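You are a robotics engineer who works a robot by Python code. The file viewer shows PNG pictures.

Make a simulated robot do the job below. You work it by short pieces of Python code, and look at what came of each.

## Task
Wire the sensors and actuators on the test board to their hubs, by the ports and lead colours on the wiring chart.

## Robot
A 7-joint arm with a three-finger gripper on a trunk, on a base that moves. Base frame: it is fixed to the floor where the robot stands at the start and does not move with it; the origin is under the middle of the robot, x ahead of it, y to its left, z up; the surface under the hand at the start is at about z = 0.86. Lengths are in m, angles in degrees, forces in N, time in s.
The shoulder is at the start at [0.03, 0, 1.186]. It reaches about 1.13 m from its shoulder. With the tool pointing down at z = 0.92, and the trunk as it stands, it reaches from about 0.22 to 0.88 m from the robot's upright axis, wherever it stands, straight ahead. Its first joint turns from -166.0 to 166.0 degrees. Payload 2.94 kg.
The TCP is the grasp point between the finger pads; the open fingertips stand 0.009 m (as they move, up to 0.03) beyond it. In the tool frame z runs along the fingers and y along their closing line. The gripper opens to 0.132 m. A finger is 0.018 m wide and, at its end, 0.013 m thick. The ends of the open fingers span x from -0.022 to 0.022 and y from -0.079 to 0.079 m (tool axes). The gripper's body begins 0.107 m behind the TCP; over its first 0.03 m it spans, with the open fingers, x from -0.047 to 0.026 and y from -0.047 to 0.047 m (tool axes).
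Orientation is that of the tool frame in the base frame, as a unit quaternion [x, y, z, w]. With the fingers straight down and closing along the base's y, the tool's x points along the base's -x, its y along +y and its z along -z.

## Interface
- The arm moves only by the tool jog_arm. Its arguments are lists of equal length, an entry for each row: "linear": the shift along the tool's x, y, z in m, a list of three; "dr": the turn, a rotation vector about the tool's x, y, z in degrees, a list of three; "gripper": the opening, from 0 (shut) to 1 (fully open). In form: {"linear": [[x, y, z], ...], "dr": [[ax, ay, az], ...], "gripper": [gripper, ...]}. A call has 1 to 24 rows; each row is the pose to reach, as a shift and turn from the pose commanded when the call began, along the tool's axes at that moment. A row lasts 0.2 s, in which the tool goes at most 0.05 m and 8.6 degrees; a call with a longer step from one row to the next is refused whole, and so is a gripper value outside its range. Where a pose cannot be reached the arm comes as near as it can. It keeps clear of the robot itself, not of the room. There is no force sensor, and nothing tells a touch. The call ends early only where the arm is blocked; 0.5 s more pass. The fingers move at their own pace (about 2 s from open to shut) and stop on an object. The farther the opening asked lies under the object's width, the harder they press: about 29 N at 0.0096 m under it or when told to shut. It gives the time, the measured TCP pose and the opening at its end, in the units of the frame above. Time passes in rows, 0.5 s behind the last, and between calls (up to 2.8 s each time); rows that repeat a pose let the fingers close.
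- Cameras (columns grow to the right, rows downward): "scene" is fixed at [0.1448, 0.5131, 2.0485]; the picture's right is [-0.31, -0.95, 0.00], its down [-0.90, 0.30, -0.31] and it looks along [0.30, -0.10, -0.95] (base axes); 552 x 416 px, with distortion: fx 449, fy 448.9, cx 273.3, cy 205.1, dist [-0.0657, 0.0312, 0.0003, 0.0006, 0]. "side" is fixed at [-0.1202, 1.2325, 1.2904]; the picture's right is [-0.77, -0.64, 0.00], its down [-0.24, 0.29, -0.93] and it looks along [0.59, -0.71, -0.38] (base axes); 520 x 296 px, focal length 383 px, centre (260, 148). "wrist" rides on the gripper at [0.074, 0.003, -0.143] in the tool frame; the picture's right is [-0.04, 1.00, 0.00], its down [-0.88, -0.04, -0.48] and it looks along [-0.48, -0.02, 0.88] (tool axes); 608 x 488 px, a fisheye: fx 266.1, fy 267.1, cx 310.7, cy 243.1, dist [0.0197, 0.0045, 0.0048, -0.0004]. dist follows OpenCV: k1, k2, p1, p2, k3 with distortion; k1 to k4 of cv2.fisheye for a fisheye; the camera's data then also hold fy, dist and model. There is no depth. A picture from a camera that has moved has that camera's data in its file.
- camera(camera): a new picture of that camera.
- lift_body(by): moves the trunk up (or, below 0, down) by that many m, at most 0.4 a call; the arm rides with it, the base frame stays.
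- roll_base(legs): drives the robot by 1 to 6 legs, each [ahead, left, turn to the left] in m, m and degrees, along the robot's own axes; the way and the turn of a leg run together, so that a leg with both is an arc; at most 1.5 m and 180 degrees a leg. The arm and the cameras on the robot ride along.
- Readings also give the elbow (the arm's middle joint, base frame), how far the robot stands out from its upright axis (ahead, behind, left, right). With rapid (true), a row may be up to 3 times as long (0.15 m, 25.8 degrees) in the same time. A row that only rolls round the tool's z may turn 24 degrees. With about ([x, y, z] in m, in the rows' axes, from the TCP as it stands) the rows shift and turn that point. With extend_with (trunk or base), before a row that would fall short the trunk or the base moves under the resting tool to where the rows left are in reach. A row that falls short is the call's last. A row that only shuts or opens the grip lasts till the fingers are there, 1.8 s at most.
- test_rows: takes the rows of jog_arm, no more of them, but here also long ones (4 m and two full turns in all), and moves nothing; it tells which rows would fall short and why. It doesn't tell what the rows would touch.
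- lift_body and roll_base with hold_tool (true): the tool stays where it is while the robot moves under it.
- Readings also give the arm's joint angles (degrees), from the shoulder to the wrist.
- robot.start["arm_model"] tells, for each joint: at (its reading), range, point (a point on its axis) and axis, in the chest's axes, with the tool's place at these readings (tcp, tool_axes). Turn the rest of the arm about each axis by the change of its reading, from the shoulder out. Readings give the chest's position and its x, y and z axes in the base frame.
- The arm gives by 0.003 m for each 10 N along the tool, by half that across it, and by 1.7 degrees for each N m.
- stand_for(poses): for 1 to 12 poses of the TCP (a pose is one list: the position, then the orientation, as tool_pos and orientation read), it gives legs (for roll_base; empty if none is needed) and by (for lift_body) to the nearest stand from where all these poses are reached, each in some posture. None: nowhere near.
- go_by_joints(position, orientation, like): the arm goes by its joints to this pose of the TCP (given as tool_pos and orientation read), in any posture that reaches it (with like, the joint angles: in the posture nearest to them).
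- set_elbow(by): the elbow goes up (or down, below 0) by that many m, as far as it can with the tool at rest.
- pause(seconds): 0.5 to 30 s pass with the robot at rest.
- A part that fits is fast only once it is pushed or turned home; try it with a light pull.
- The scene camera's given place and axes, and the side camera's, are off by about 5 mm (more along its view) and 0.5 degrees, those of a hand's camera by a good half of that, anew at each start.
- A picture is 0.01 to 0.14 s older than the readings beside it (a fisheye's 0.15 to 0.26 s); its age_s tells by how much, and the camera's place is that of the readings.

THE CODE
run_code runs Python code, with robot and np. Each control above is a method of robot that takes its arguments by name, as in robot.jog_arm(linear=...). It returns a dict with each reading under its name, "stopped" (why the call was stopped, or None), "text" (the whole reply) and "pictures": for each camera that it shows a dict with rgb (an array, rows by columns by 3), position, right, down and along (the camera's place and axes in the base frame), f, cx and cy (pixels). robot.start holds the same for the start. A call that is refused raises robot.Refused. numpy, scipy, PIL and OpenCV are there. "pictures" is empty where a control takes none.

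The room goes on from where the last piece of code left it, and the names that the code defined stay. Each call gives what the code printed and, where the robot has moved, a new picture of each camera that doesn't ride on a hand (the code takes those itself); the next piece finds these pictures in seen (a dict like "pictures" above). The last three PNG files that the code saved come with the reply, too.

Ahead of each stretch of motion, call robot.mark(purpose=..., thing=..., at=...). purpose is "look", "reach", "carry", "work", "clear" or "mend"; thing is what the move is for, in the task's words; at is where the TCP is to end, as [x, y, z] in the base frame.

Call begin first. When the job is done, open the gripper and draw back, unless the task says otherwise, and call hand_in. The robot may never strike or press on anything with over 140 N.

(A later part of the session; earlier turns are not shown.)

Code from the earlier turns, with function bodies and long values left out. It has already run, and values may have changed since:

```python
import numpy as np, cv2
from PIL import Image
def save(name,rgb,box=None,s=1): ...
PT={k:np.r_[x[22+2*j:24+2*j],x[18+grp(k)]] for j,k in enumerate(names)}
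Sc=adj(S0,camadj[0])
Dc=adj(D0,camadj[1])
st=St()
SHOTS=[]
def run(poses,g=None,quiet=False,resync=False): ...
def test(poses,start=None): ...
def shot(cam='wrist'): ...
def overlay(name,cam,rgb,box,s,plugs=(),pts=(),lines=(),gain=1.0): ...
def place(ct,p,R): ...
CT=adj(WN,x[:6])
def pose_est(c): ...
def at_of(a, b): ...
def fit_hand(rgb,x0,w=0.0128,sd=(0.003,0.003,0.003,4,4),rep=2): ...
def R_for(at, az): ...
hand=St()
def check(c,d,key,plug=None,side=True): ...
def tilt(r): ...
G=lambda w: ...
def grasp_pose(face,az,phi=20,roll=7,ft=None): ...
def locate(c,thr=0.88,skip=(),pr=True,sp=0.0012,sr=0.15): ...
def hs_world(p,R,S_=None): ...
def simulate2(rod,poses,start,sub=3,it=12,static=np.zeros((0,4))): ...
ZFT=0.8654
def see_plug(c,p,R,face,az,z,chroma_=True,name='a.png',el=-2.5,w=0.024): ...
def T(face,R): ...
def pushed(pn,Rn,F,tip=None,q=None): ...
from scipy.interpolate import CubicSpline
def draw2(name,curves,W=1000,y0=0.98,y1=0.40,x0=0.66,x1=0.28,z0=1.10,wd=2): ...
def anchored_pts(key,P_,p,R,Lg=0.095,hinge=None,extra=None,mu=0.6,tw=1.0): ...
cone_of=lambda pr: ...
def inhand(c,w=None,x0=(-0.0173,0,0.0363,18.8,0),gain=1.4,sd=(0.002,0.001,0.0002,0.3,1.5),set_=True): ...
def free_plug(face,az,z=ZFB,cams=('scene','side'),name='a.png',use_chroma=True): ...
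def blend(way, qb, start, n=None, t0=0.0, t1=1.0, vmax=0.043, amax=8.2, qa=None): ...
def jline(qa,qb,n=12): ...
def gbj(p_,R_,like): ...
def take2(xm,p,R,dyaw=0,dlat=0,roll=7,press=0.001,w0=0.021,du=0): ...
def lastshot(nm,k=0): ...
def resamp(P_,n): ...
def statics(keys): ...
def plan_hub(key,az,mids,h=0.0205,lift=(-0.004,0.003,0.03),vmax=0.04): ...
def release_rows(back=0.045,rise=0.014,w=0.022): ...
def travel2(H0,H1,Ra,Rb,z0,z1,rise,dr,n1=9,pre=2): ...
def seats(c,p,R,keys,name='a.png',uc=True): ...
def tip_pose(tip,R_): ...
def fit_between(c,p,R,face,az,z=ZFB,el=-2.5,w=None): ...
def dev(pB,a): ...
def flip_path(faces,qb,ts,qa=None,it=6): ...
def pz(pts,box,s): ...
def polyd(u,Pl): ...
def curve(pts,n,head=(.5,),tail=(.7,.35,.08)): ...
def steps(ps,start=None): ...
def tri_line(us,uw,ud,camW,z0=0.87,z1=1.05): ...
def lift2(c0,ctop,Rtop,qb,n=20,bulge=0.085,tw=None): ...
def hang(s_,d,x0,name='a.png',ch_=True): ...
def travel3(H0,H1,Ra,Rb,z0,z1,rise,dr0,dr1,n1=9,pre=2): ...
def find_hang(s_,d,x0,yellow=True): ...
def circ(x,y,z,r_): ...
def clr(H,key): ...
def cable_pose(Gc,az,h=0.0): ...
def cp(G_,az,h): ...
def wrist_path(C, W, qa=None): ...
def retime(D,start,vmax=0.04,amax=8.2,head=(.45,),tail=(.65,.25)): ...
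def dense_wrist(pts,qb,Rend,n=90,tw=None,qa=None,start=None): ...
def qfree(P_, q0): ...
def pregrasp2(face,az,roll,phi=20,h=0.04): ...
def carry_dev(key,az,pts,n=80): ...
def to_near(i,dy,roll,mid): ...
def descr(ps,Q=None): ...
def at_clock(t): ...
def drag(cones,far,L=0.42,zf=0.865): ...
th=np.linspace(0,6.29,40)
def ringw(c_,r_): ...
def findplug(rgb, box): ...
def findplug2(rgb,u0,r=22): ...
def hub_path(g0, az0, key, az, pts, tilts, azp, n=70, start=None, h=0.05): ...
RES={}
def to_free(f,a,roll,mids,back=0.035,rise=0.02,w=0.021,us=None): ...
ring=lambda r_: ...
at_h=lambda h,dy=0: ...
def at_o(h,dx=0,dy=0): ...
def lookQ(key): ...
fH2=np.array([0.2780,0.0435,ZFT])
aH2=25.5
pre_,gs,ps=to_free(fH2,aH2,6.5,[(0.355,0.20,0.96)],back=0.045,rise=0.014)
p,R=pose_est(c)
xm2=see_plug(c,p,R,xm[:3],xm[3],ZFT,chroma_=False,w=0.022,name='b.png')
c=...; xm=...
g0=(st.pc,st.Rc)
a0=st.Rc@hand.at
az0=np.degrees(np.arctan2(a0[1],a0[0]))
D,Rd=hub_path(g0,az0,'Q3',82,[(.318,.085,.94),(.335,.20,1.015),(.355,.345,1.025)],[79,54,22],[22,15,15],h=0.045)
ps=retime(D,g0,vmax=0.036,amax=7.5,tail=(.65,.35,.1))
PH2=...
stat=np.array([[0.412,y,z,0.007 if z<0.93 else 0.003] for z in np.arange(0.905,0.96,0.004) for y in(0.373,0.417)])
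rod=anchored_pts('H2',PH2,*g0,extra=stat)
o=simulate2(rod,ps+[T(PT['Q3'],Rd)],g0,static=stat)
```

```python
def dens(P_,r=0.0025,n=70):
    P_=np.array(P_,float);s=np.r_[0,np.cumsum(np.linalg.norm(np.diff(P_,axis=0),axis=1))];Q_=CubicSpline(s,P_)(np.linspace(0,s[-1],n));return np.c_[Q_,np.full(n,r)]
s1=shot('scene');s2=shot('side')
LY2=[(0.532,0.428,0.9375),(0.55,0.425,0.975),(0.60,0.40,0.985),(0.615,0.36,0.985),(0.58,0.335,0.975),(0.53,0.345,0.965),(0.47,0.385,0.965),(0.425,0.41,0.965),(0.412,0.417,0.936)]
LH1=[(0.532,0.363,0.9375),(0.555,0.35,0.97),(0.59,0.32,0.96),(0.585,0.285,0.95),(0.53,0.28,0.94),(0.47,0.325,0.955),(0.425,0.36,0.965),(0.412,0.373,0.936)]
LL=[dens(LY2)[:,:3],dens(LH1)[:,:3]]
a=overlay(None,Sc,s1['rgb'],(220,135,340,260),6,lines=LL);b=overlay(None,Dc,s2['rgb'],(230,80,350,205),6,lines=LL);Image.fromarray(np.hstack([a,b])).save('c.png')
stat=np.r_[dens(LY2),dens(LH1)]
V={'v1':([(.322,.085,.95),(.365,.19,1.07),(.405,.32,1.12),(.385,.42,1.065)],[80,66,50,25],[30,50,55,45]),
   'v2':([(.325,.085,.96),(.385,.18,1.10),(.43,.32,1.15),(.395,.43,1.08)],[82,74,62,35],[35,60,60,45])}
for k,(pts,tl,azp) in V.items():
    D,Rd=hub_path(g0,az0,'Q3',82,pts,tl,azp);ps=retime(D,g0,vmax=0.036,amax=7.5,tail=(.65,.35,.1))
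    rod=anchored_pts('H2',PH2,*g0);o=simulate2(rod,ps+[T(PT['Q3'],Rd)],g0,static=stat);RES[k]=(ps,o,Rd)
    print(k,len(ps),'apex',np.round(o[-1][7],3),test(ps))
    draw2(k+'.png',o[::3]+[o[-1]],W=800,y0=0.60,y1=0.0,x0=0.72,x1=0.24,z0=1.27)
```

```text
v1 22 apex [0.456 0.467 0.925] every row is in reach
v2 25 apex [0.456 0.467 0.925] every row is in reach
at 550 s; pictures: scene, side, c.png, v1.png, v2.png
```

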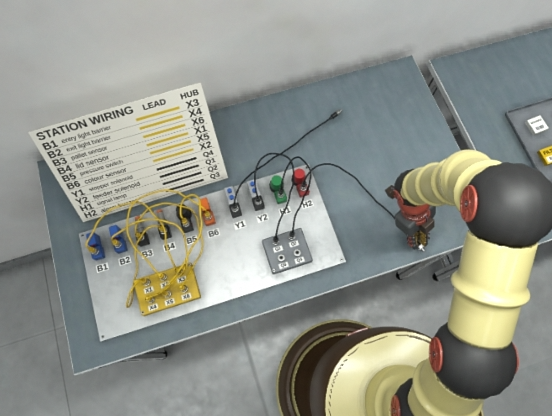

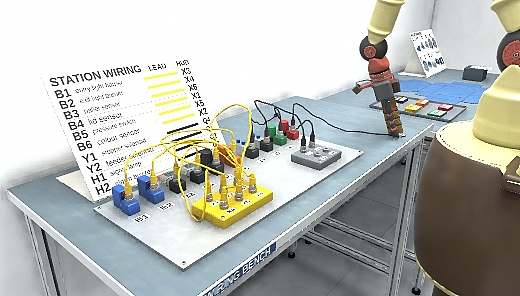

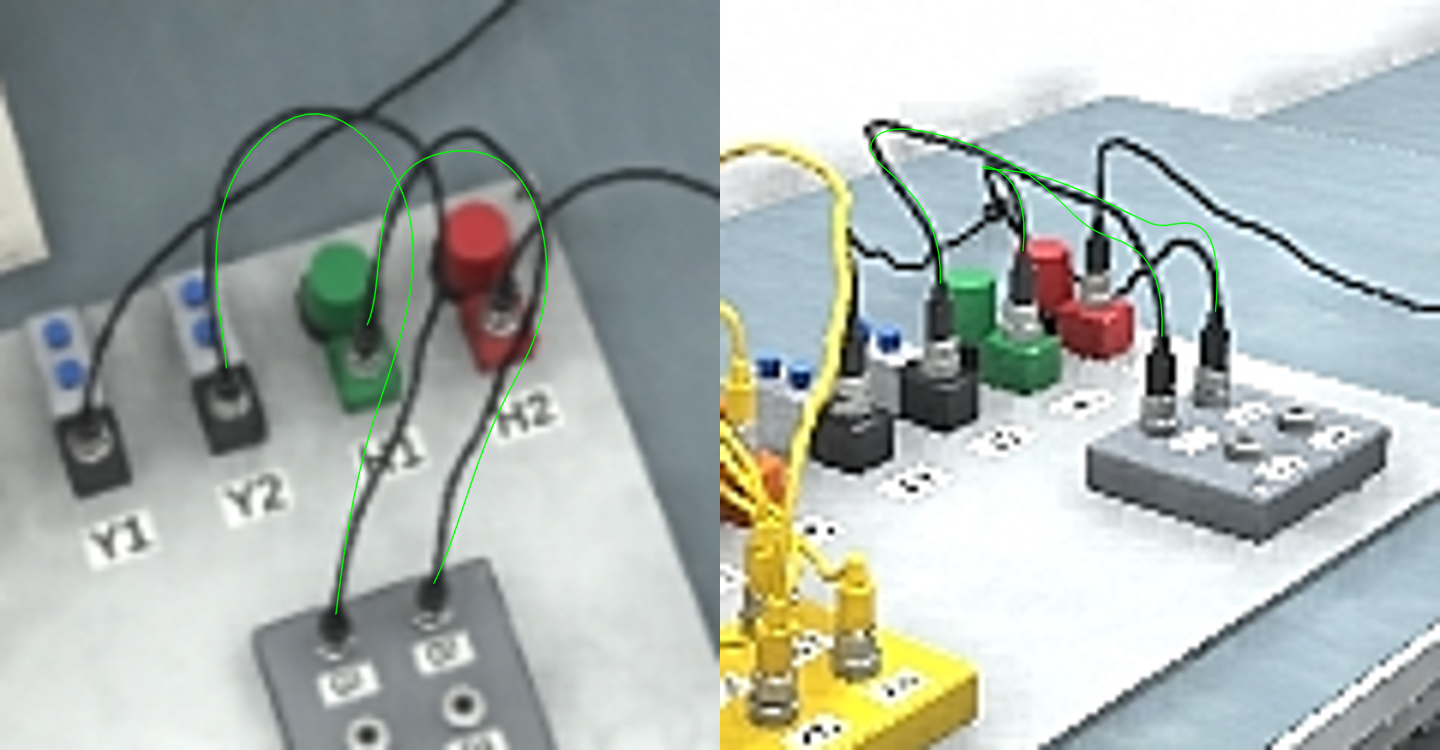

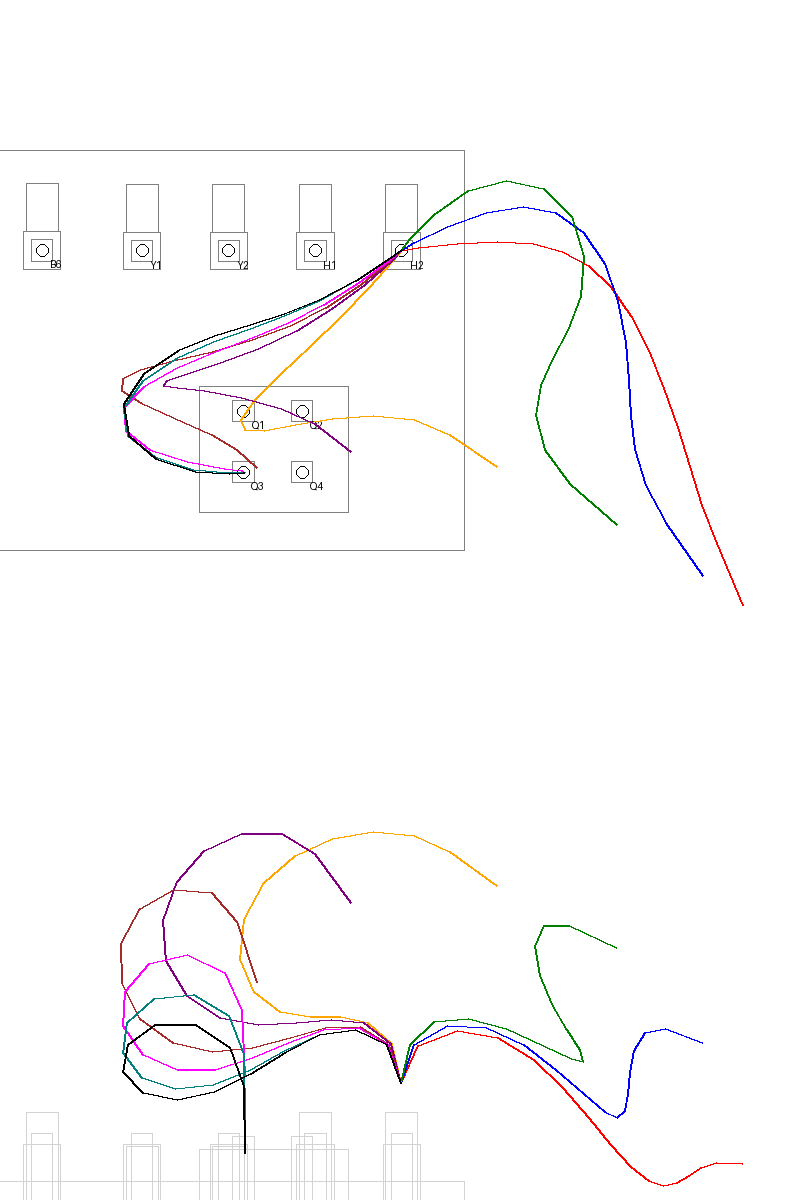

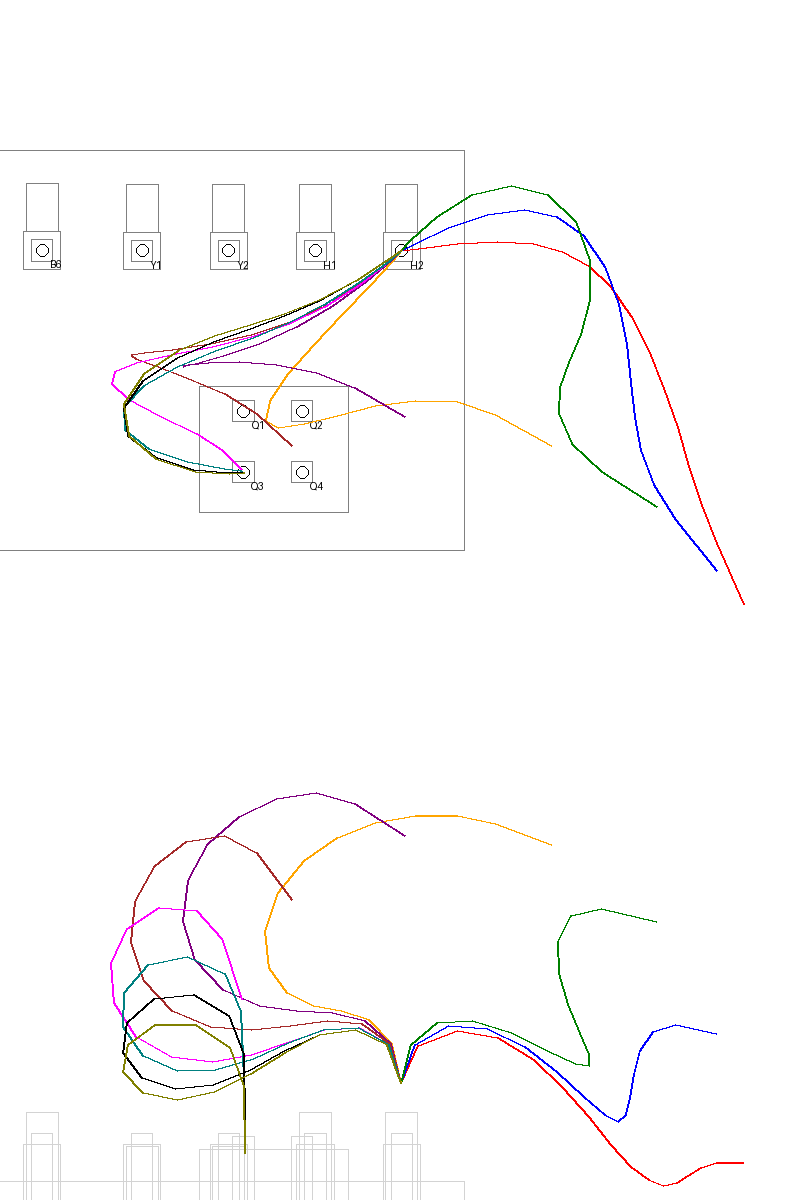

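```python
ps,o,Rd=RES['v2'];print(steps(ps))
D,Rd=hub_path(g0,az0,'Q3',82,*V['v2']);ps=retime(D,g0,vmax=0.038,amax=7.9,tail=(.65,.35,.1));print(len(ps),steps(ps))
robot.mark(purpose='carry',thing="H2's black lead to hub port Q3",at=ps[-1][0].tolist())
r=run(ps);c=shot();d=shot('side')
x=inhand(c,x0=(-0.0174,-0.0007,0.0363,18.8,0.5),gain=1.8,set_=False)
p,R=check(c,d,'Q3');save('w.png',c['rgb'],None,2)
```

```text
(np.float64(0.0355), np.float64(7.4))
24 (np.float64(0.0372), np.float64(7.74))
t 554.9 p [0.3619 0.3895 0.9513] err mm [-0.4  0.6  1.2] deg [-0.14  0.17 -0.2 ] w 0.0129 q [21.3, 32.2, 29.7, 116.0, 76.2, 71.5, 1.6] chest z 1.1926
in hand [-0.0175 -0.0005  0.0363 18.391   0.5875] 14.0
  locate ['Q3'] d mm [0.7 0.1 0.2] deg [ 0.   -0.01 -0.01] max res px 0.02 | true-cmd [-0.6 -0.3  1.1] [-0.15  0.18 -0.17]
tip-socket mm [-0.6 -0.4 12. ] axis [0.2 0.1]
at 555 s; pictures: scene, side, a.png, b.png, w.png
```

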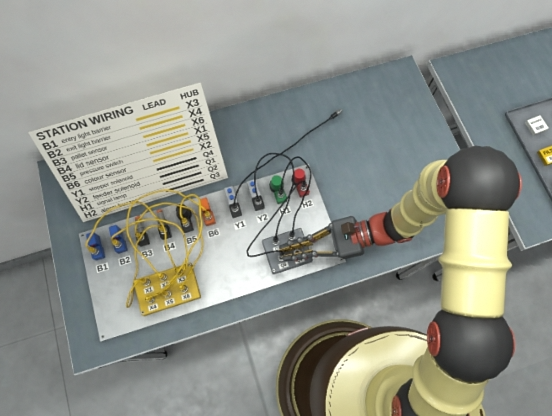

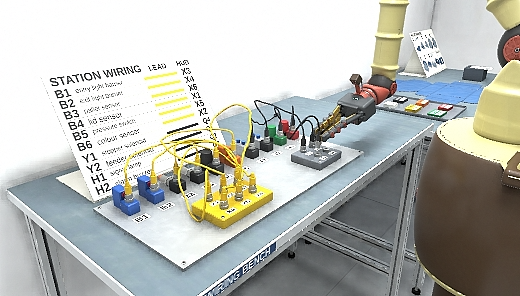

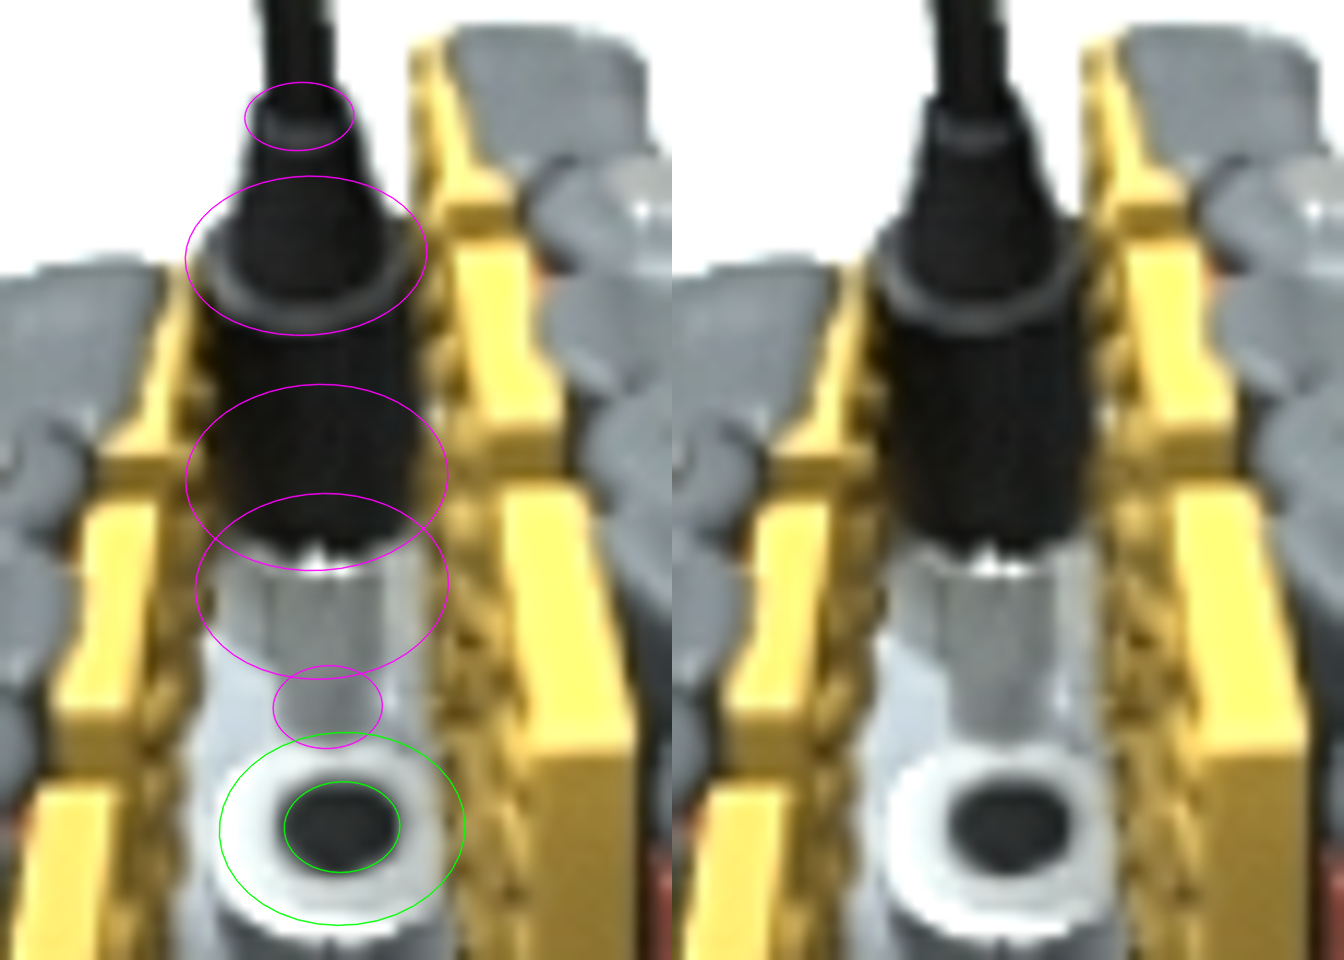

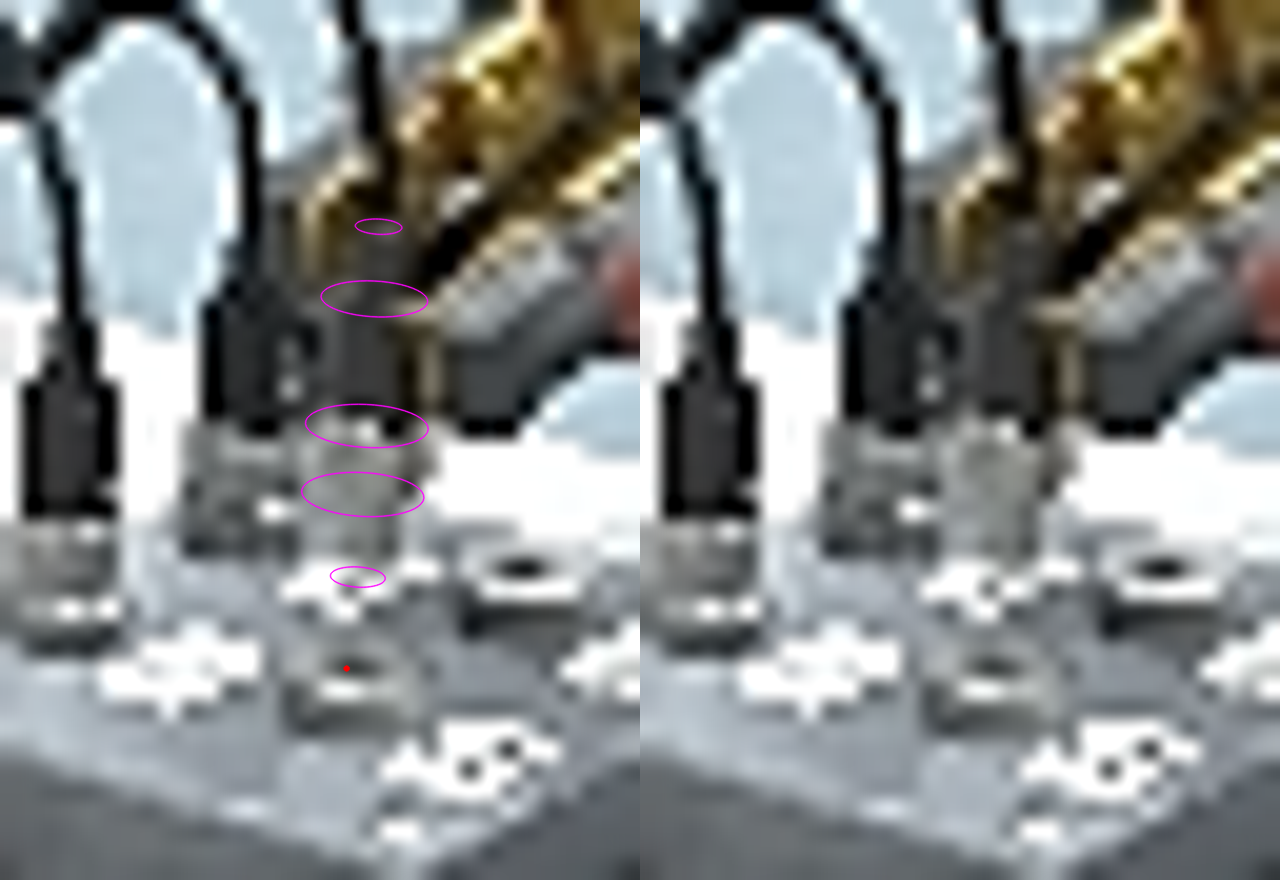

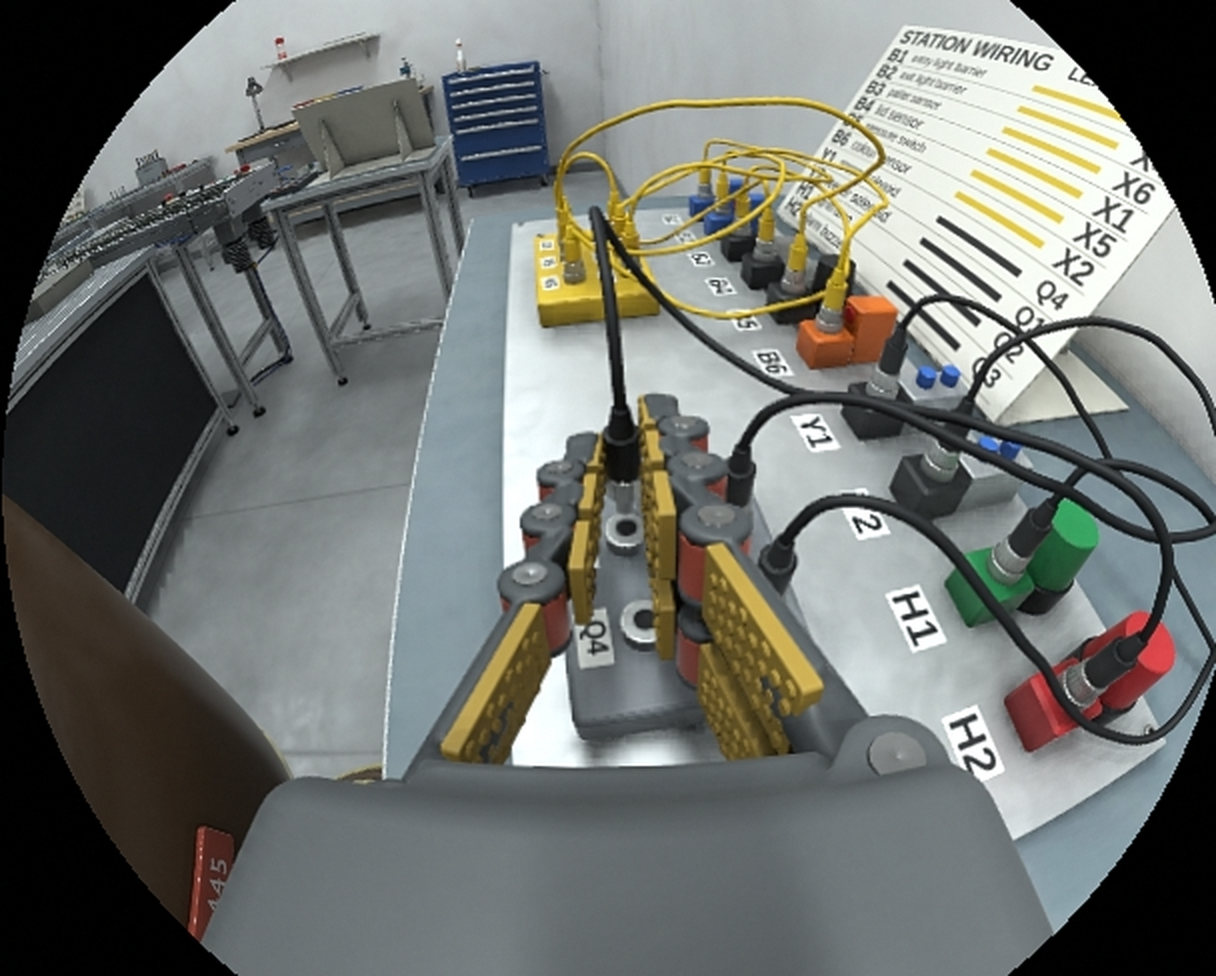

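```python
hand.ft=np.array([-0.0174,-0.0006,0.0363]);hand.at=at_of(18.7,0.4)
def feel(key,p,R,az,nudge=(0,0,0)):
    tip=hand.ft-0.013*hand.at;Rd=R_for(hand.at,az);Rc=Rd@R.T@st.Rc;offp=st.pc-p+np.array(nudge)
    st.at_depth=at_depth=lambda d:(PT[key]-[0,0,d]-Rd@tip+offp,Rc)
    h0=(p+R@tip-PT[key])[2];rows=[at_depth(-max(h0-0.002,0.003)),at_depth(-0.004),at_depth(-0.001),at_depth(0.002),pushed(*at_depth(0.005),1)]
    st.neutral=at_depth(0.013);st.t0=tilt(st.r)[0]
    robot.mark(purpose='work',thing='plug into '+key,at=(st.neutral[0]-offp).tolist())
    r=run(rows);print('tilt change',np.round((tilt(r)[0]-st.t0)*1e3,1));return r
def home(F=13):
    r=run([pushed(*st.at_depth(d),f) for d,f in[(0.0075,5),(0.010,8),(0.0125,11),(0.013,0.5*(11+F)),(0.013,F),(0.013,F)]]);print('tilt change',np.round((tilt(r)[0]-st.t0)*1e3,1));return r
r=feel('Q3',p,R,82);c,d,p,R=lookQ('Q3')
```

```text
t 556.3 p [0.3622 0.388  0.9378] err mm [-0.6 -1.   5.2] deg [ 0.5  -0.47  0.31] w 0.0129 q [21.4, 34.8, 30.5, 113.8, 76.1, 72.3, -0.2] chest z 1.1933
tilt change [-1.1 -0.2]
  no sockets seen
tip-socket [ 0.2 -1.3 -1.4]
at 556 s; pictures: scene, side, a.png, b.png
```

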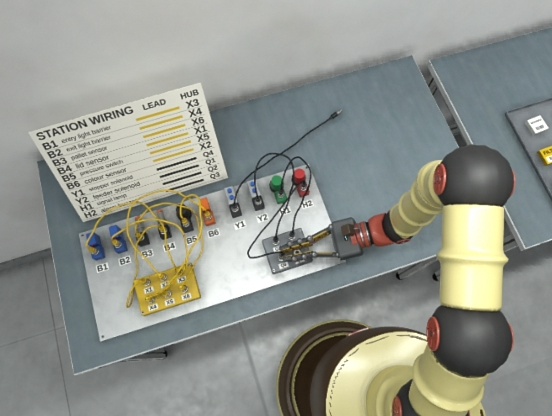

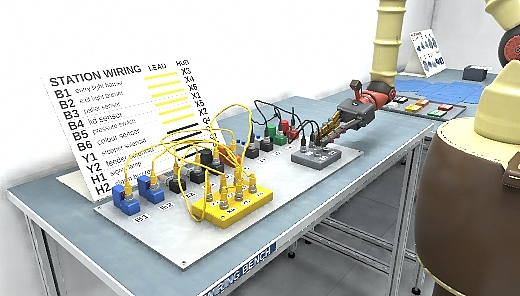

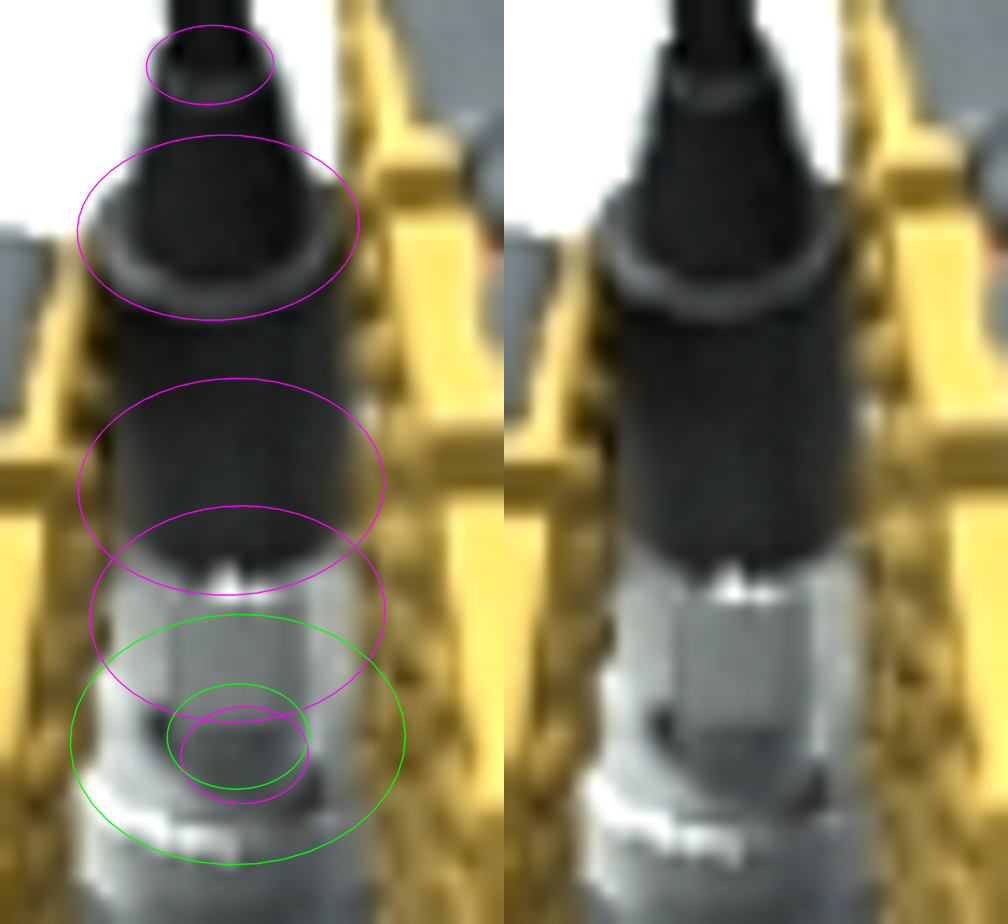

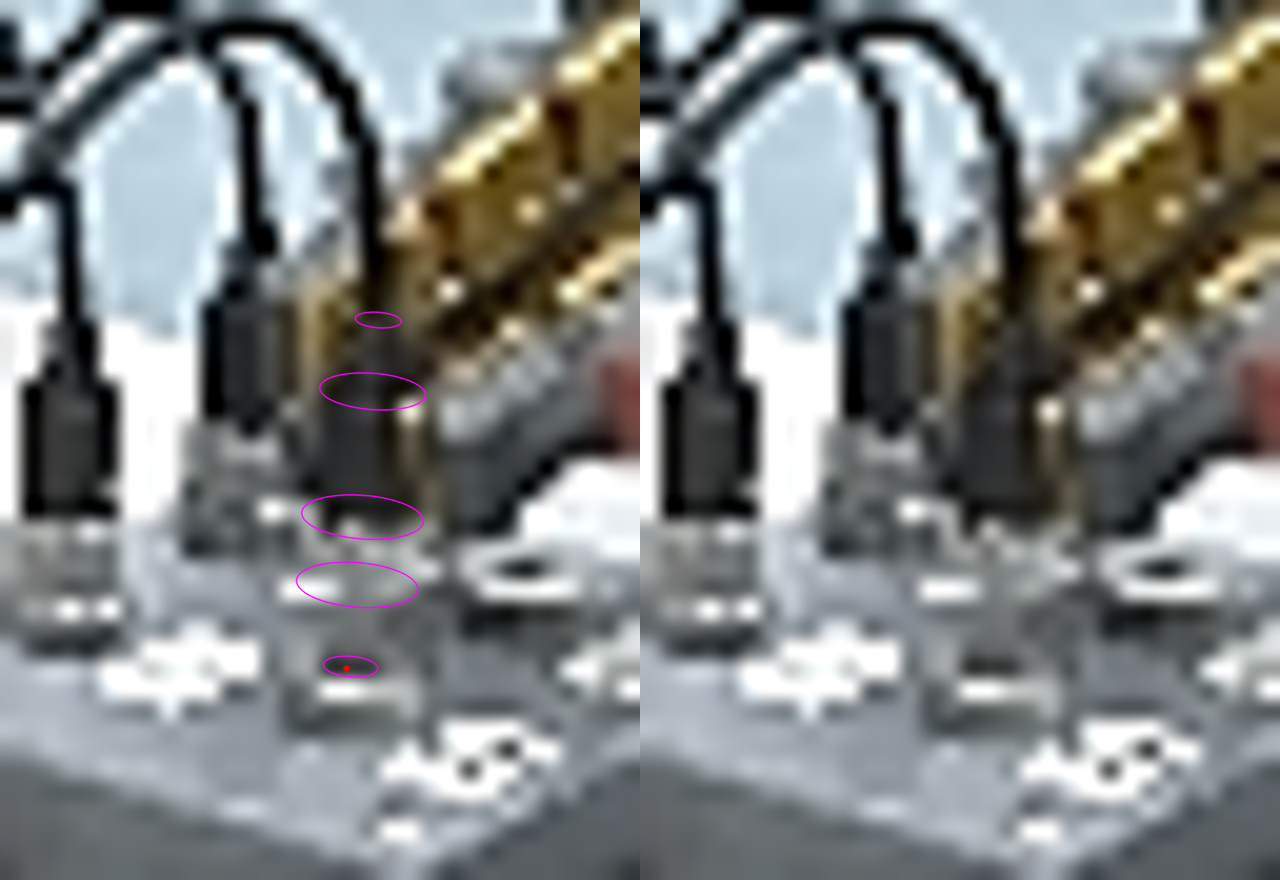

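```python
cam=place(CT,p,R);rg=lambda r_,o=(0,0,0):PT['Q3']+o+r_*np.c_[np.cos(th),np.sin(th),0*th]
o_=np.array([-0.0004,0.0012,0])
a=overlay(None,cam,c['rgb'],(297,236,327,270),24,[(p+R@hand.ft,R@hand.at)],lines=[rg(.0042,o_),rg(.010,o_)],gain=1.3);b=overlay(None,cam,c['rgb'],(297,236,327,270),24,gain=1.3)
Image.fromarray(np.hstack([a,b])).save('a.png')
ch_=[s for s in SHOTS if s['name']=='wrist'][-2];ph,Rh=locate(ch_);camh=place(CT,ph,Rh)
a=overlay(None,camh,ch_['rgb'],(297,243,327,277),24,[(ph+Rh@hand.ft,Rh@hand.at)],lines=[rg(.0042),rg(.010)],gain=1.3);b=overlay(None,camh,ch_['rgb'],(297,243,327,277),24,gain=1.3)
Image.fromarray(np.hstack([a,b])).save('b.png')
seats(c,p,R,['Y1','Y2','H1','H2'],name='c.png')
```

```text
locate ['Q3'] d mm [0.7 0.1 0.2] deg [ 0.   -0.01 -0.01] max res px 0.02 | true-cmd [-1.  -0.4 18.7] [-0.35  0.25 -0.3 ]
Y1 gap mm -0.24 rms 28.3
Y2 gap mm 0.0 rms 33.2
H1 gap mm 0.97 rms 19.0
H2 gap mm 0.57 rms 23.3
at 556 s; pictures: a.png, b.png, c.png
```

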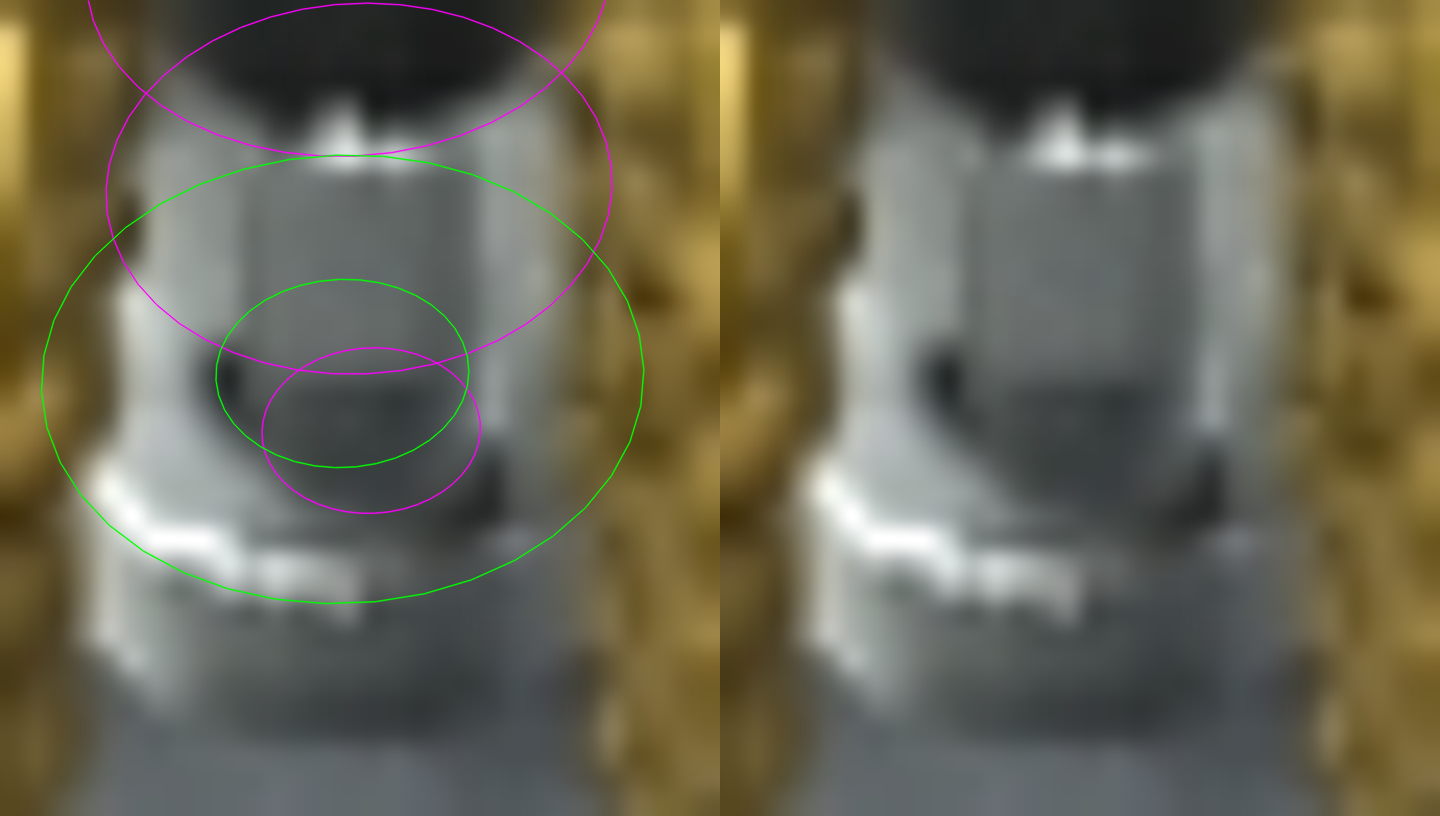

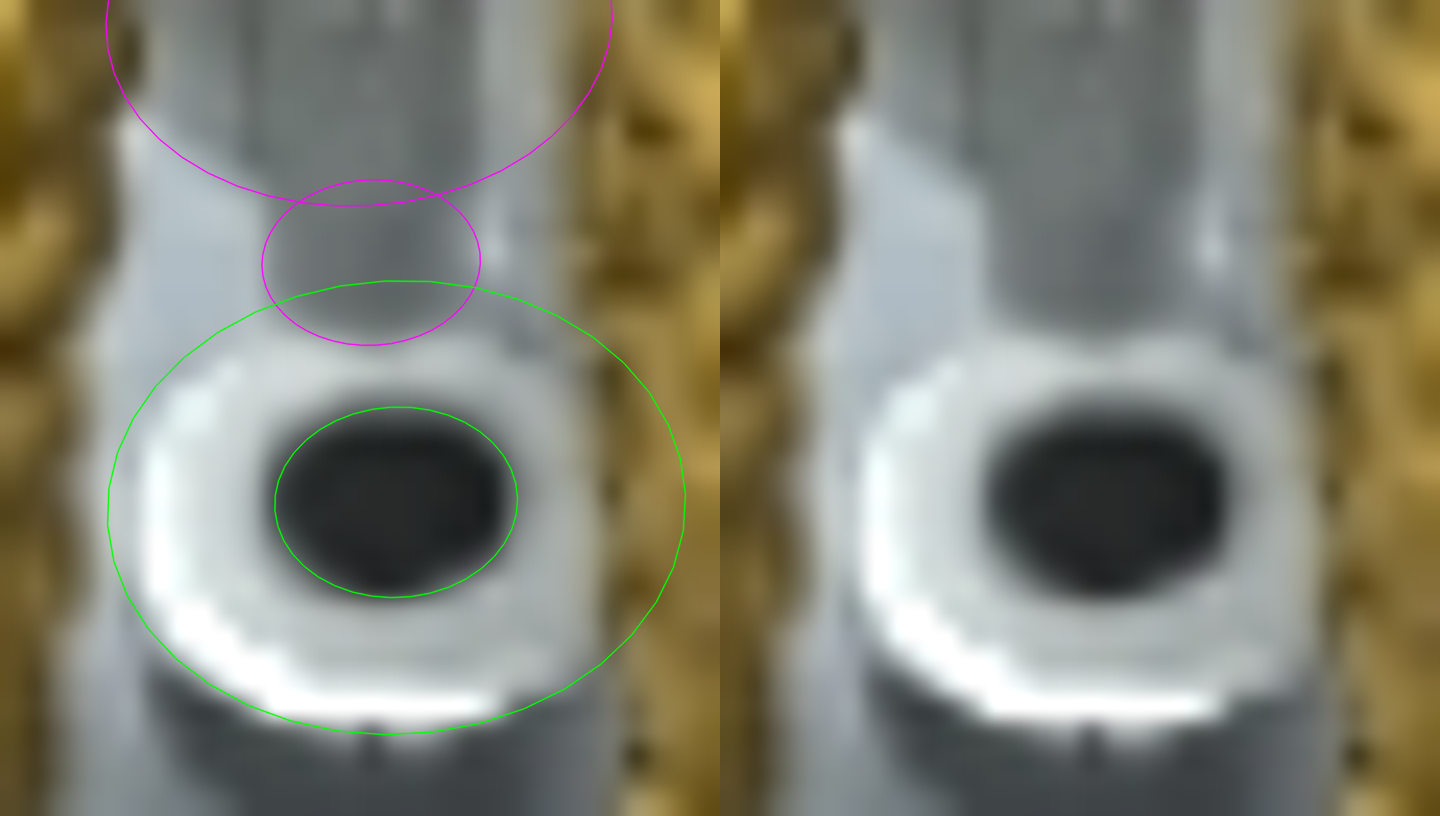

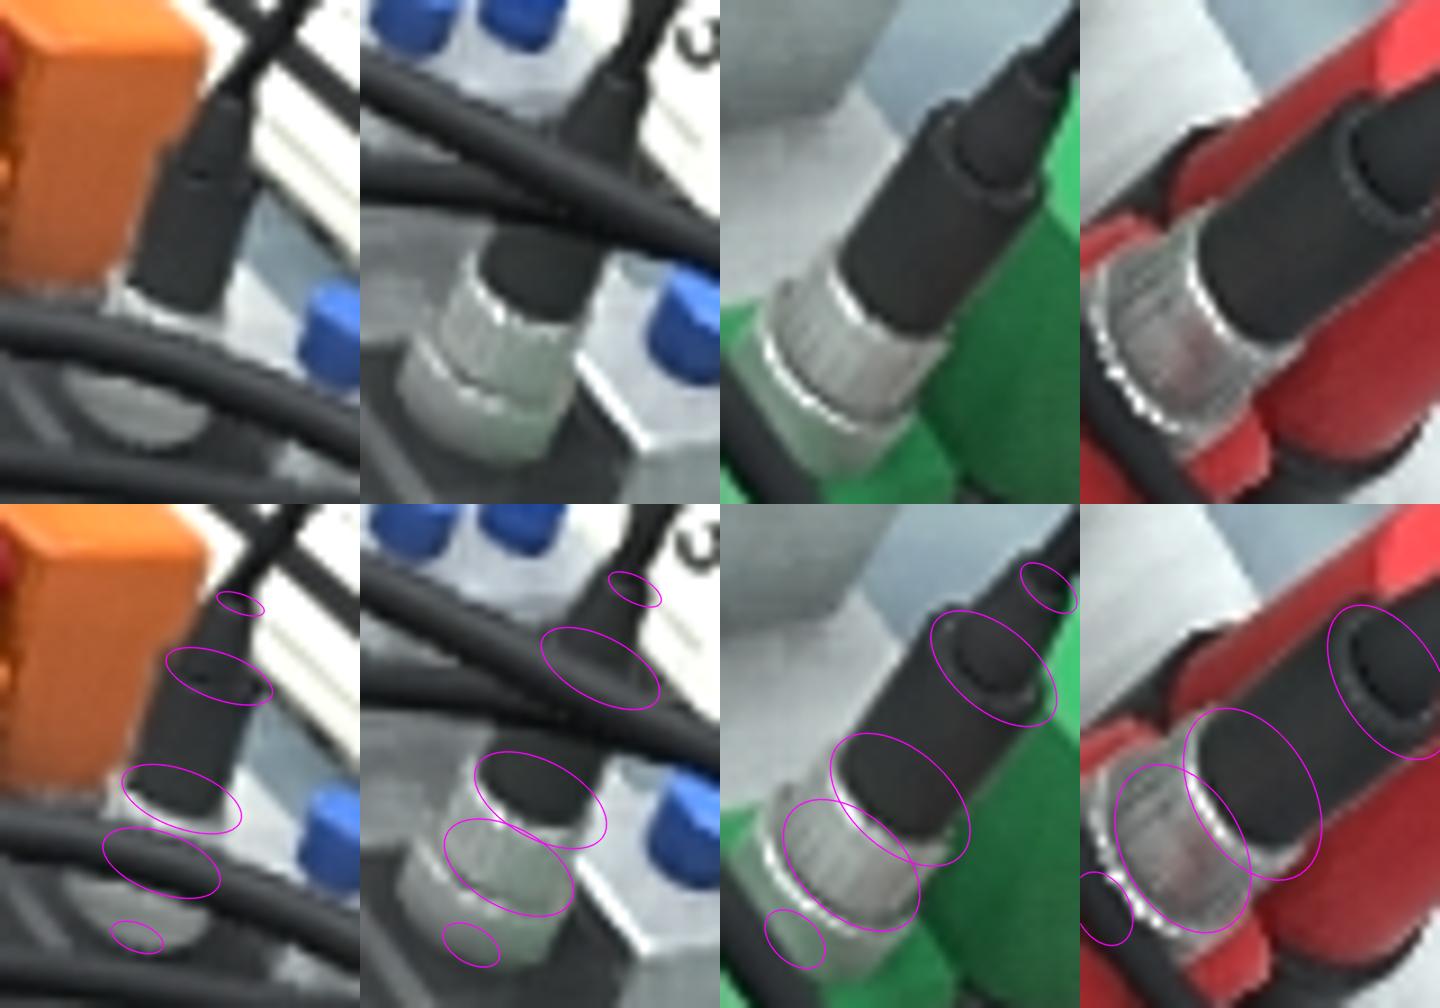

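```python
ad0=st.at_depth
def shifted(o_):
    o_=np.array(o_);return lambda d:(ad0(d)[0]+o_,ad0(d)[1])
st.at_depth=shifted([-0.0004,0.0027,0]);mid_=shifted([-0.0002,0.001,0])
robot.mark(purpose='mend',thing="H2's plug, which stands on the rim of Q3",at=(st.at_depth(0.002)[0]+p-st.pc).tolist())
r=run([mid_(0.0005),st.at_depth(0.0003),st.at_depth(0.0015),st.at_depth(0.0028)]);print('tilt change',np.round((tilt(r)[0]-st.t0)*1e3,1));c,d,p,R=lookQ('Q3')
cam=place(CT,p,R);a=overlay(None,cam,c['rgb'],(297,236,327,270),24,[(p+R@hand.ft,R@hand.at)],gain=1.3);b=overlay(None,cam,c['rgb'],(297,236,327,270),24,gain=1.3)
Image.fromarray(np.hstack([a,b])).save('a.png')
```

```text
t 558.0 p [0.3613 0.3909 0.9367] err mm [-1.1 -0.9  1.5] deg [-0.13 -0.18  0.27] w 0.0129 q [21.0, 34.3, 30.6, 114.2, 76.5, 71.7, -0.2] chest z 1.1935
tilt change [-0.2  0.3]
  no sockets seen
tip-socket [-1.4  1.2 -2.3]
at 558 s; pictures: scene, side, b.png, a.png
```

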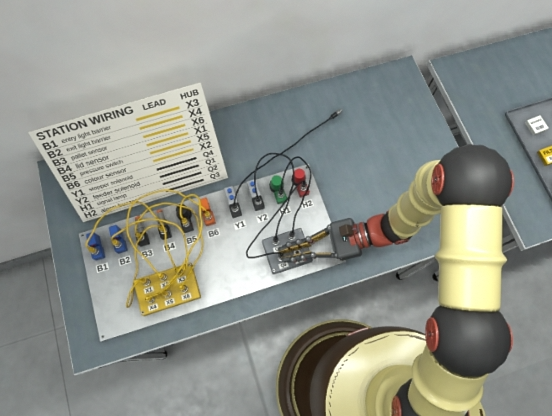

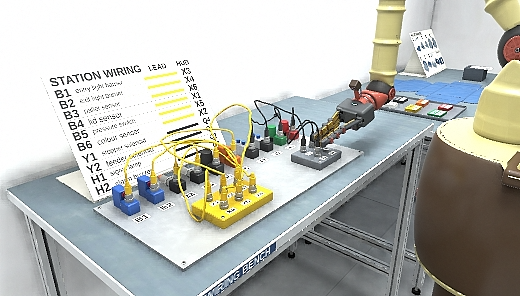

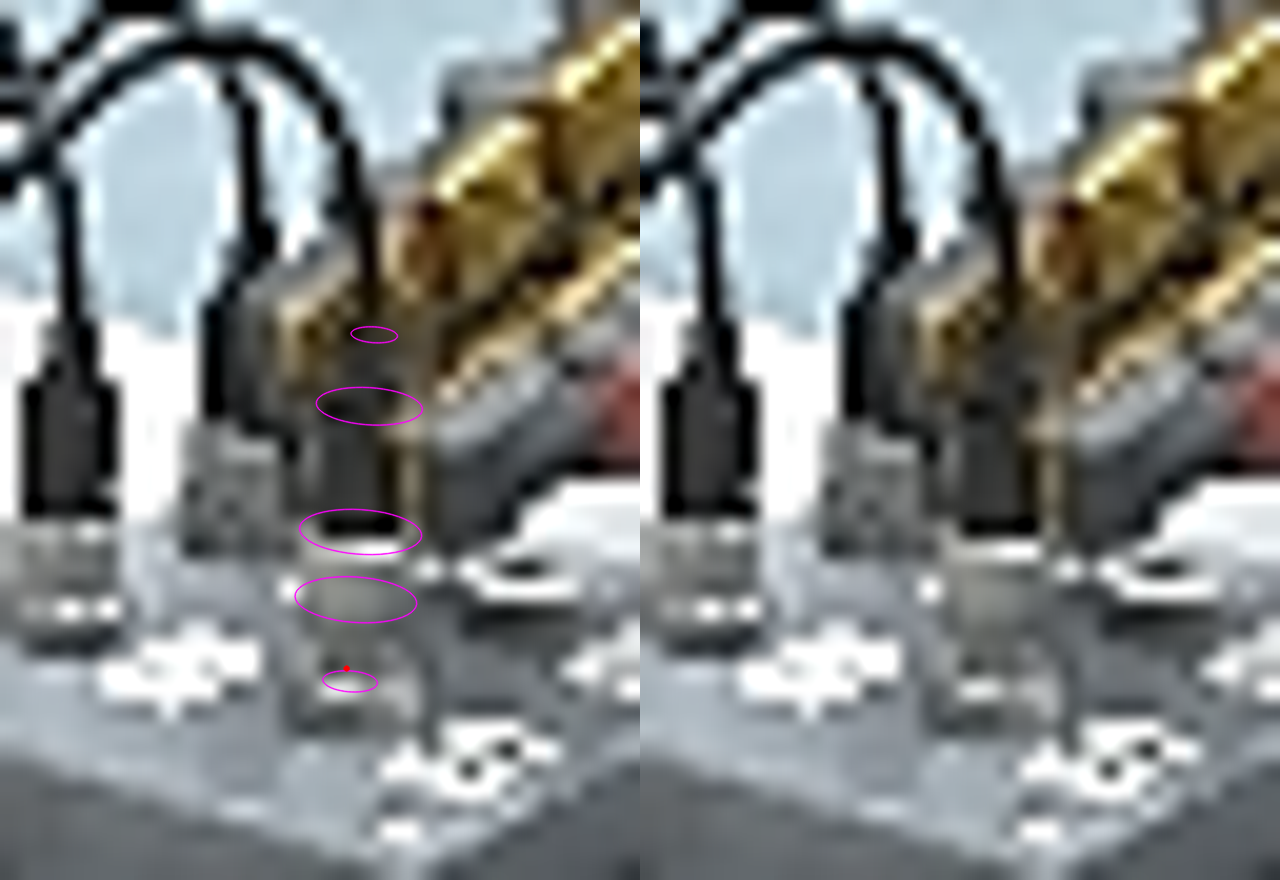

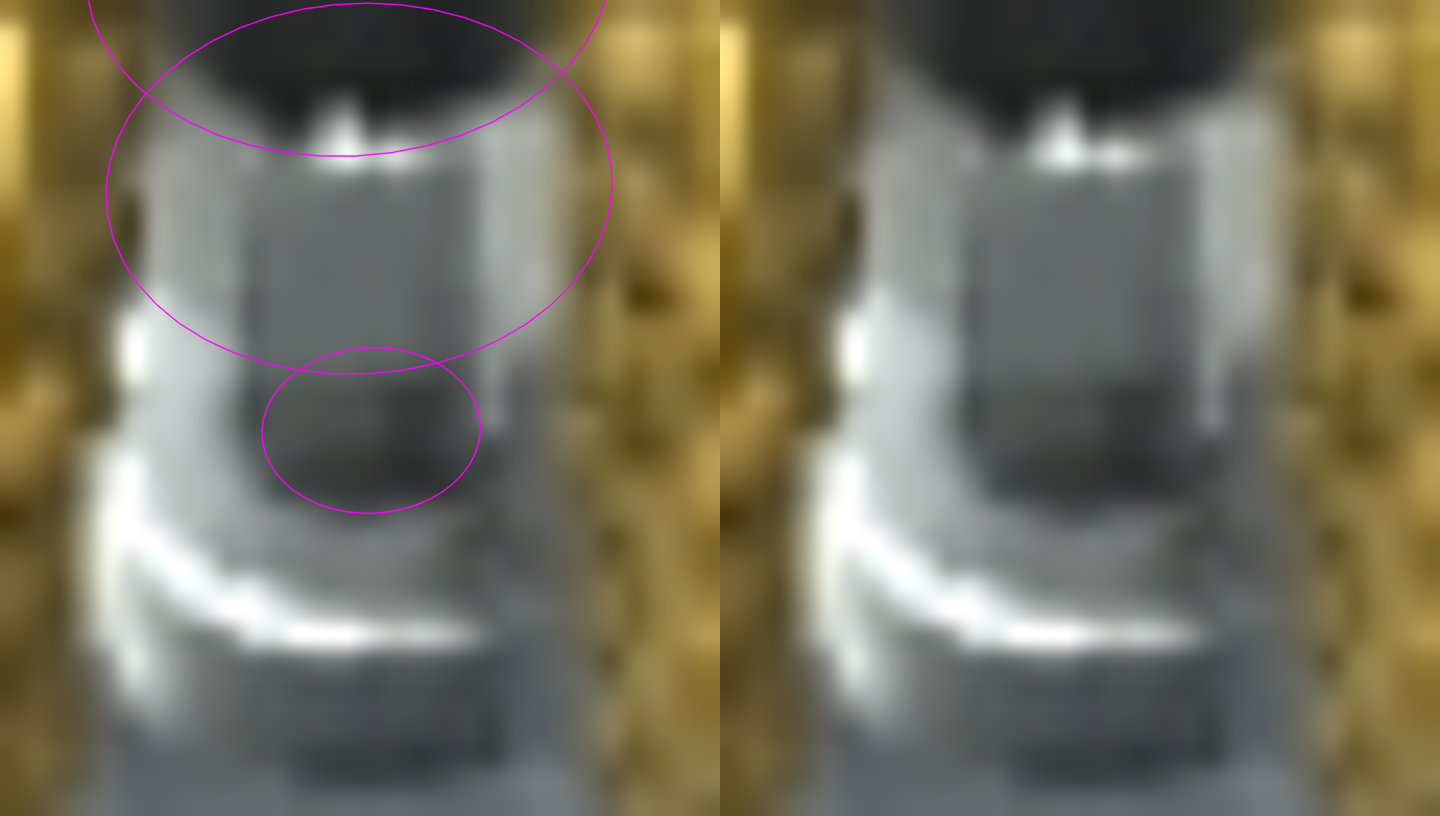

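```python
st.neutral=st.at_depth(0.0143);robot.mark(purpose='work',thing='plug into Q3',at=(st.neutral[0]+p-st.pc).tolist())
r=run([pushed(*st.at_depth(d_),f) for d_,f in[(0.0045,1),(0.0065,3),(0.009,5),(0.0115,8),(0.0138,11),(0.0143,12),(0.0143,13),(0.0143,13)]]);print('tilt change',np.round((tilt(r)[0]-st.t0)*1e3,1))
cA=shot();d=shot('side');p,R=check(cA,d,'Q3')
```

```text
t 559.9 p [0.3606 0.389  0.9271] err mm [-1.7 -2.3  8.6] deg [ 1.34 -0.06  0.2 ] w 0.0129 q [21.1, 36.2, 30.9, 112.7, 76.5, 72.0, -0.3] chest z 1.1944
tilt change [-2.4  0. ]
  no sockets seen
tip-socket mm [ -2.1   0.7 -12. ] axis [ 0.  -0.7]
at 560 s; pictures: scene, side, a.png, b.png
```

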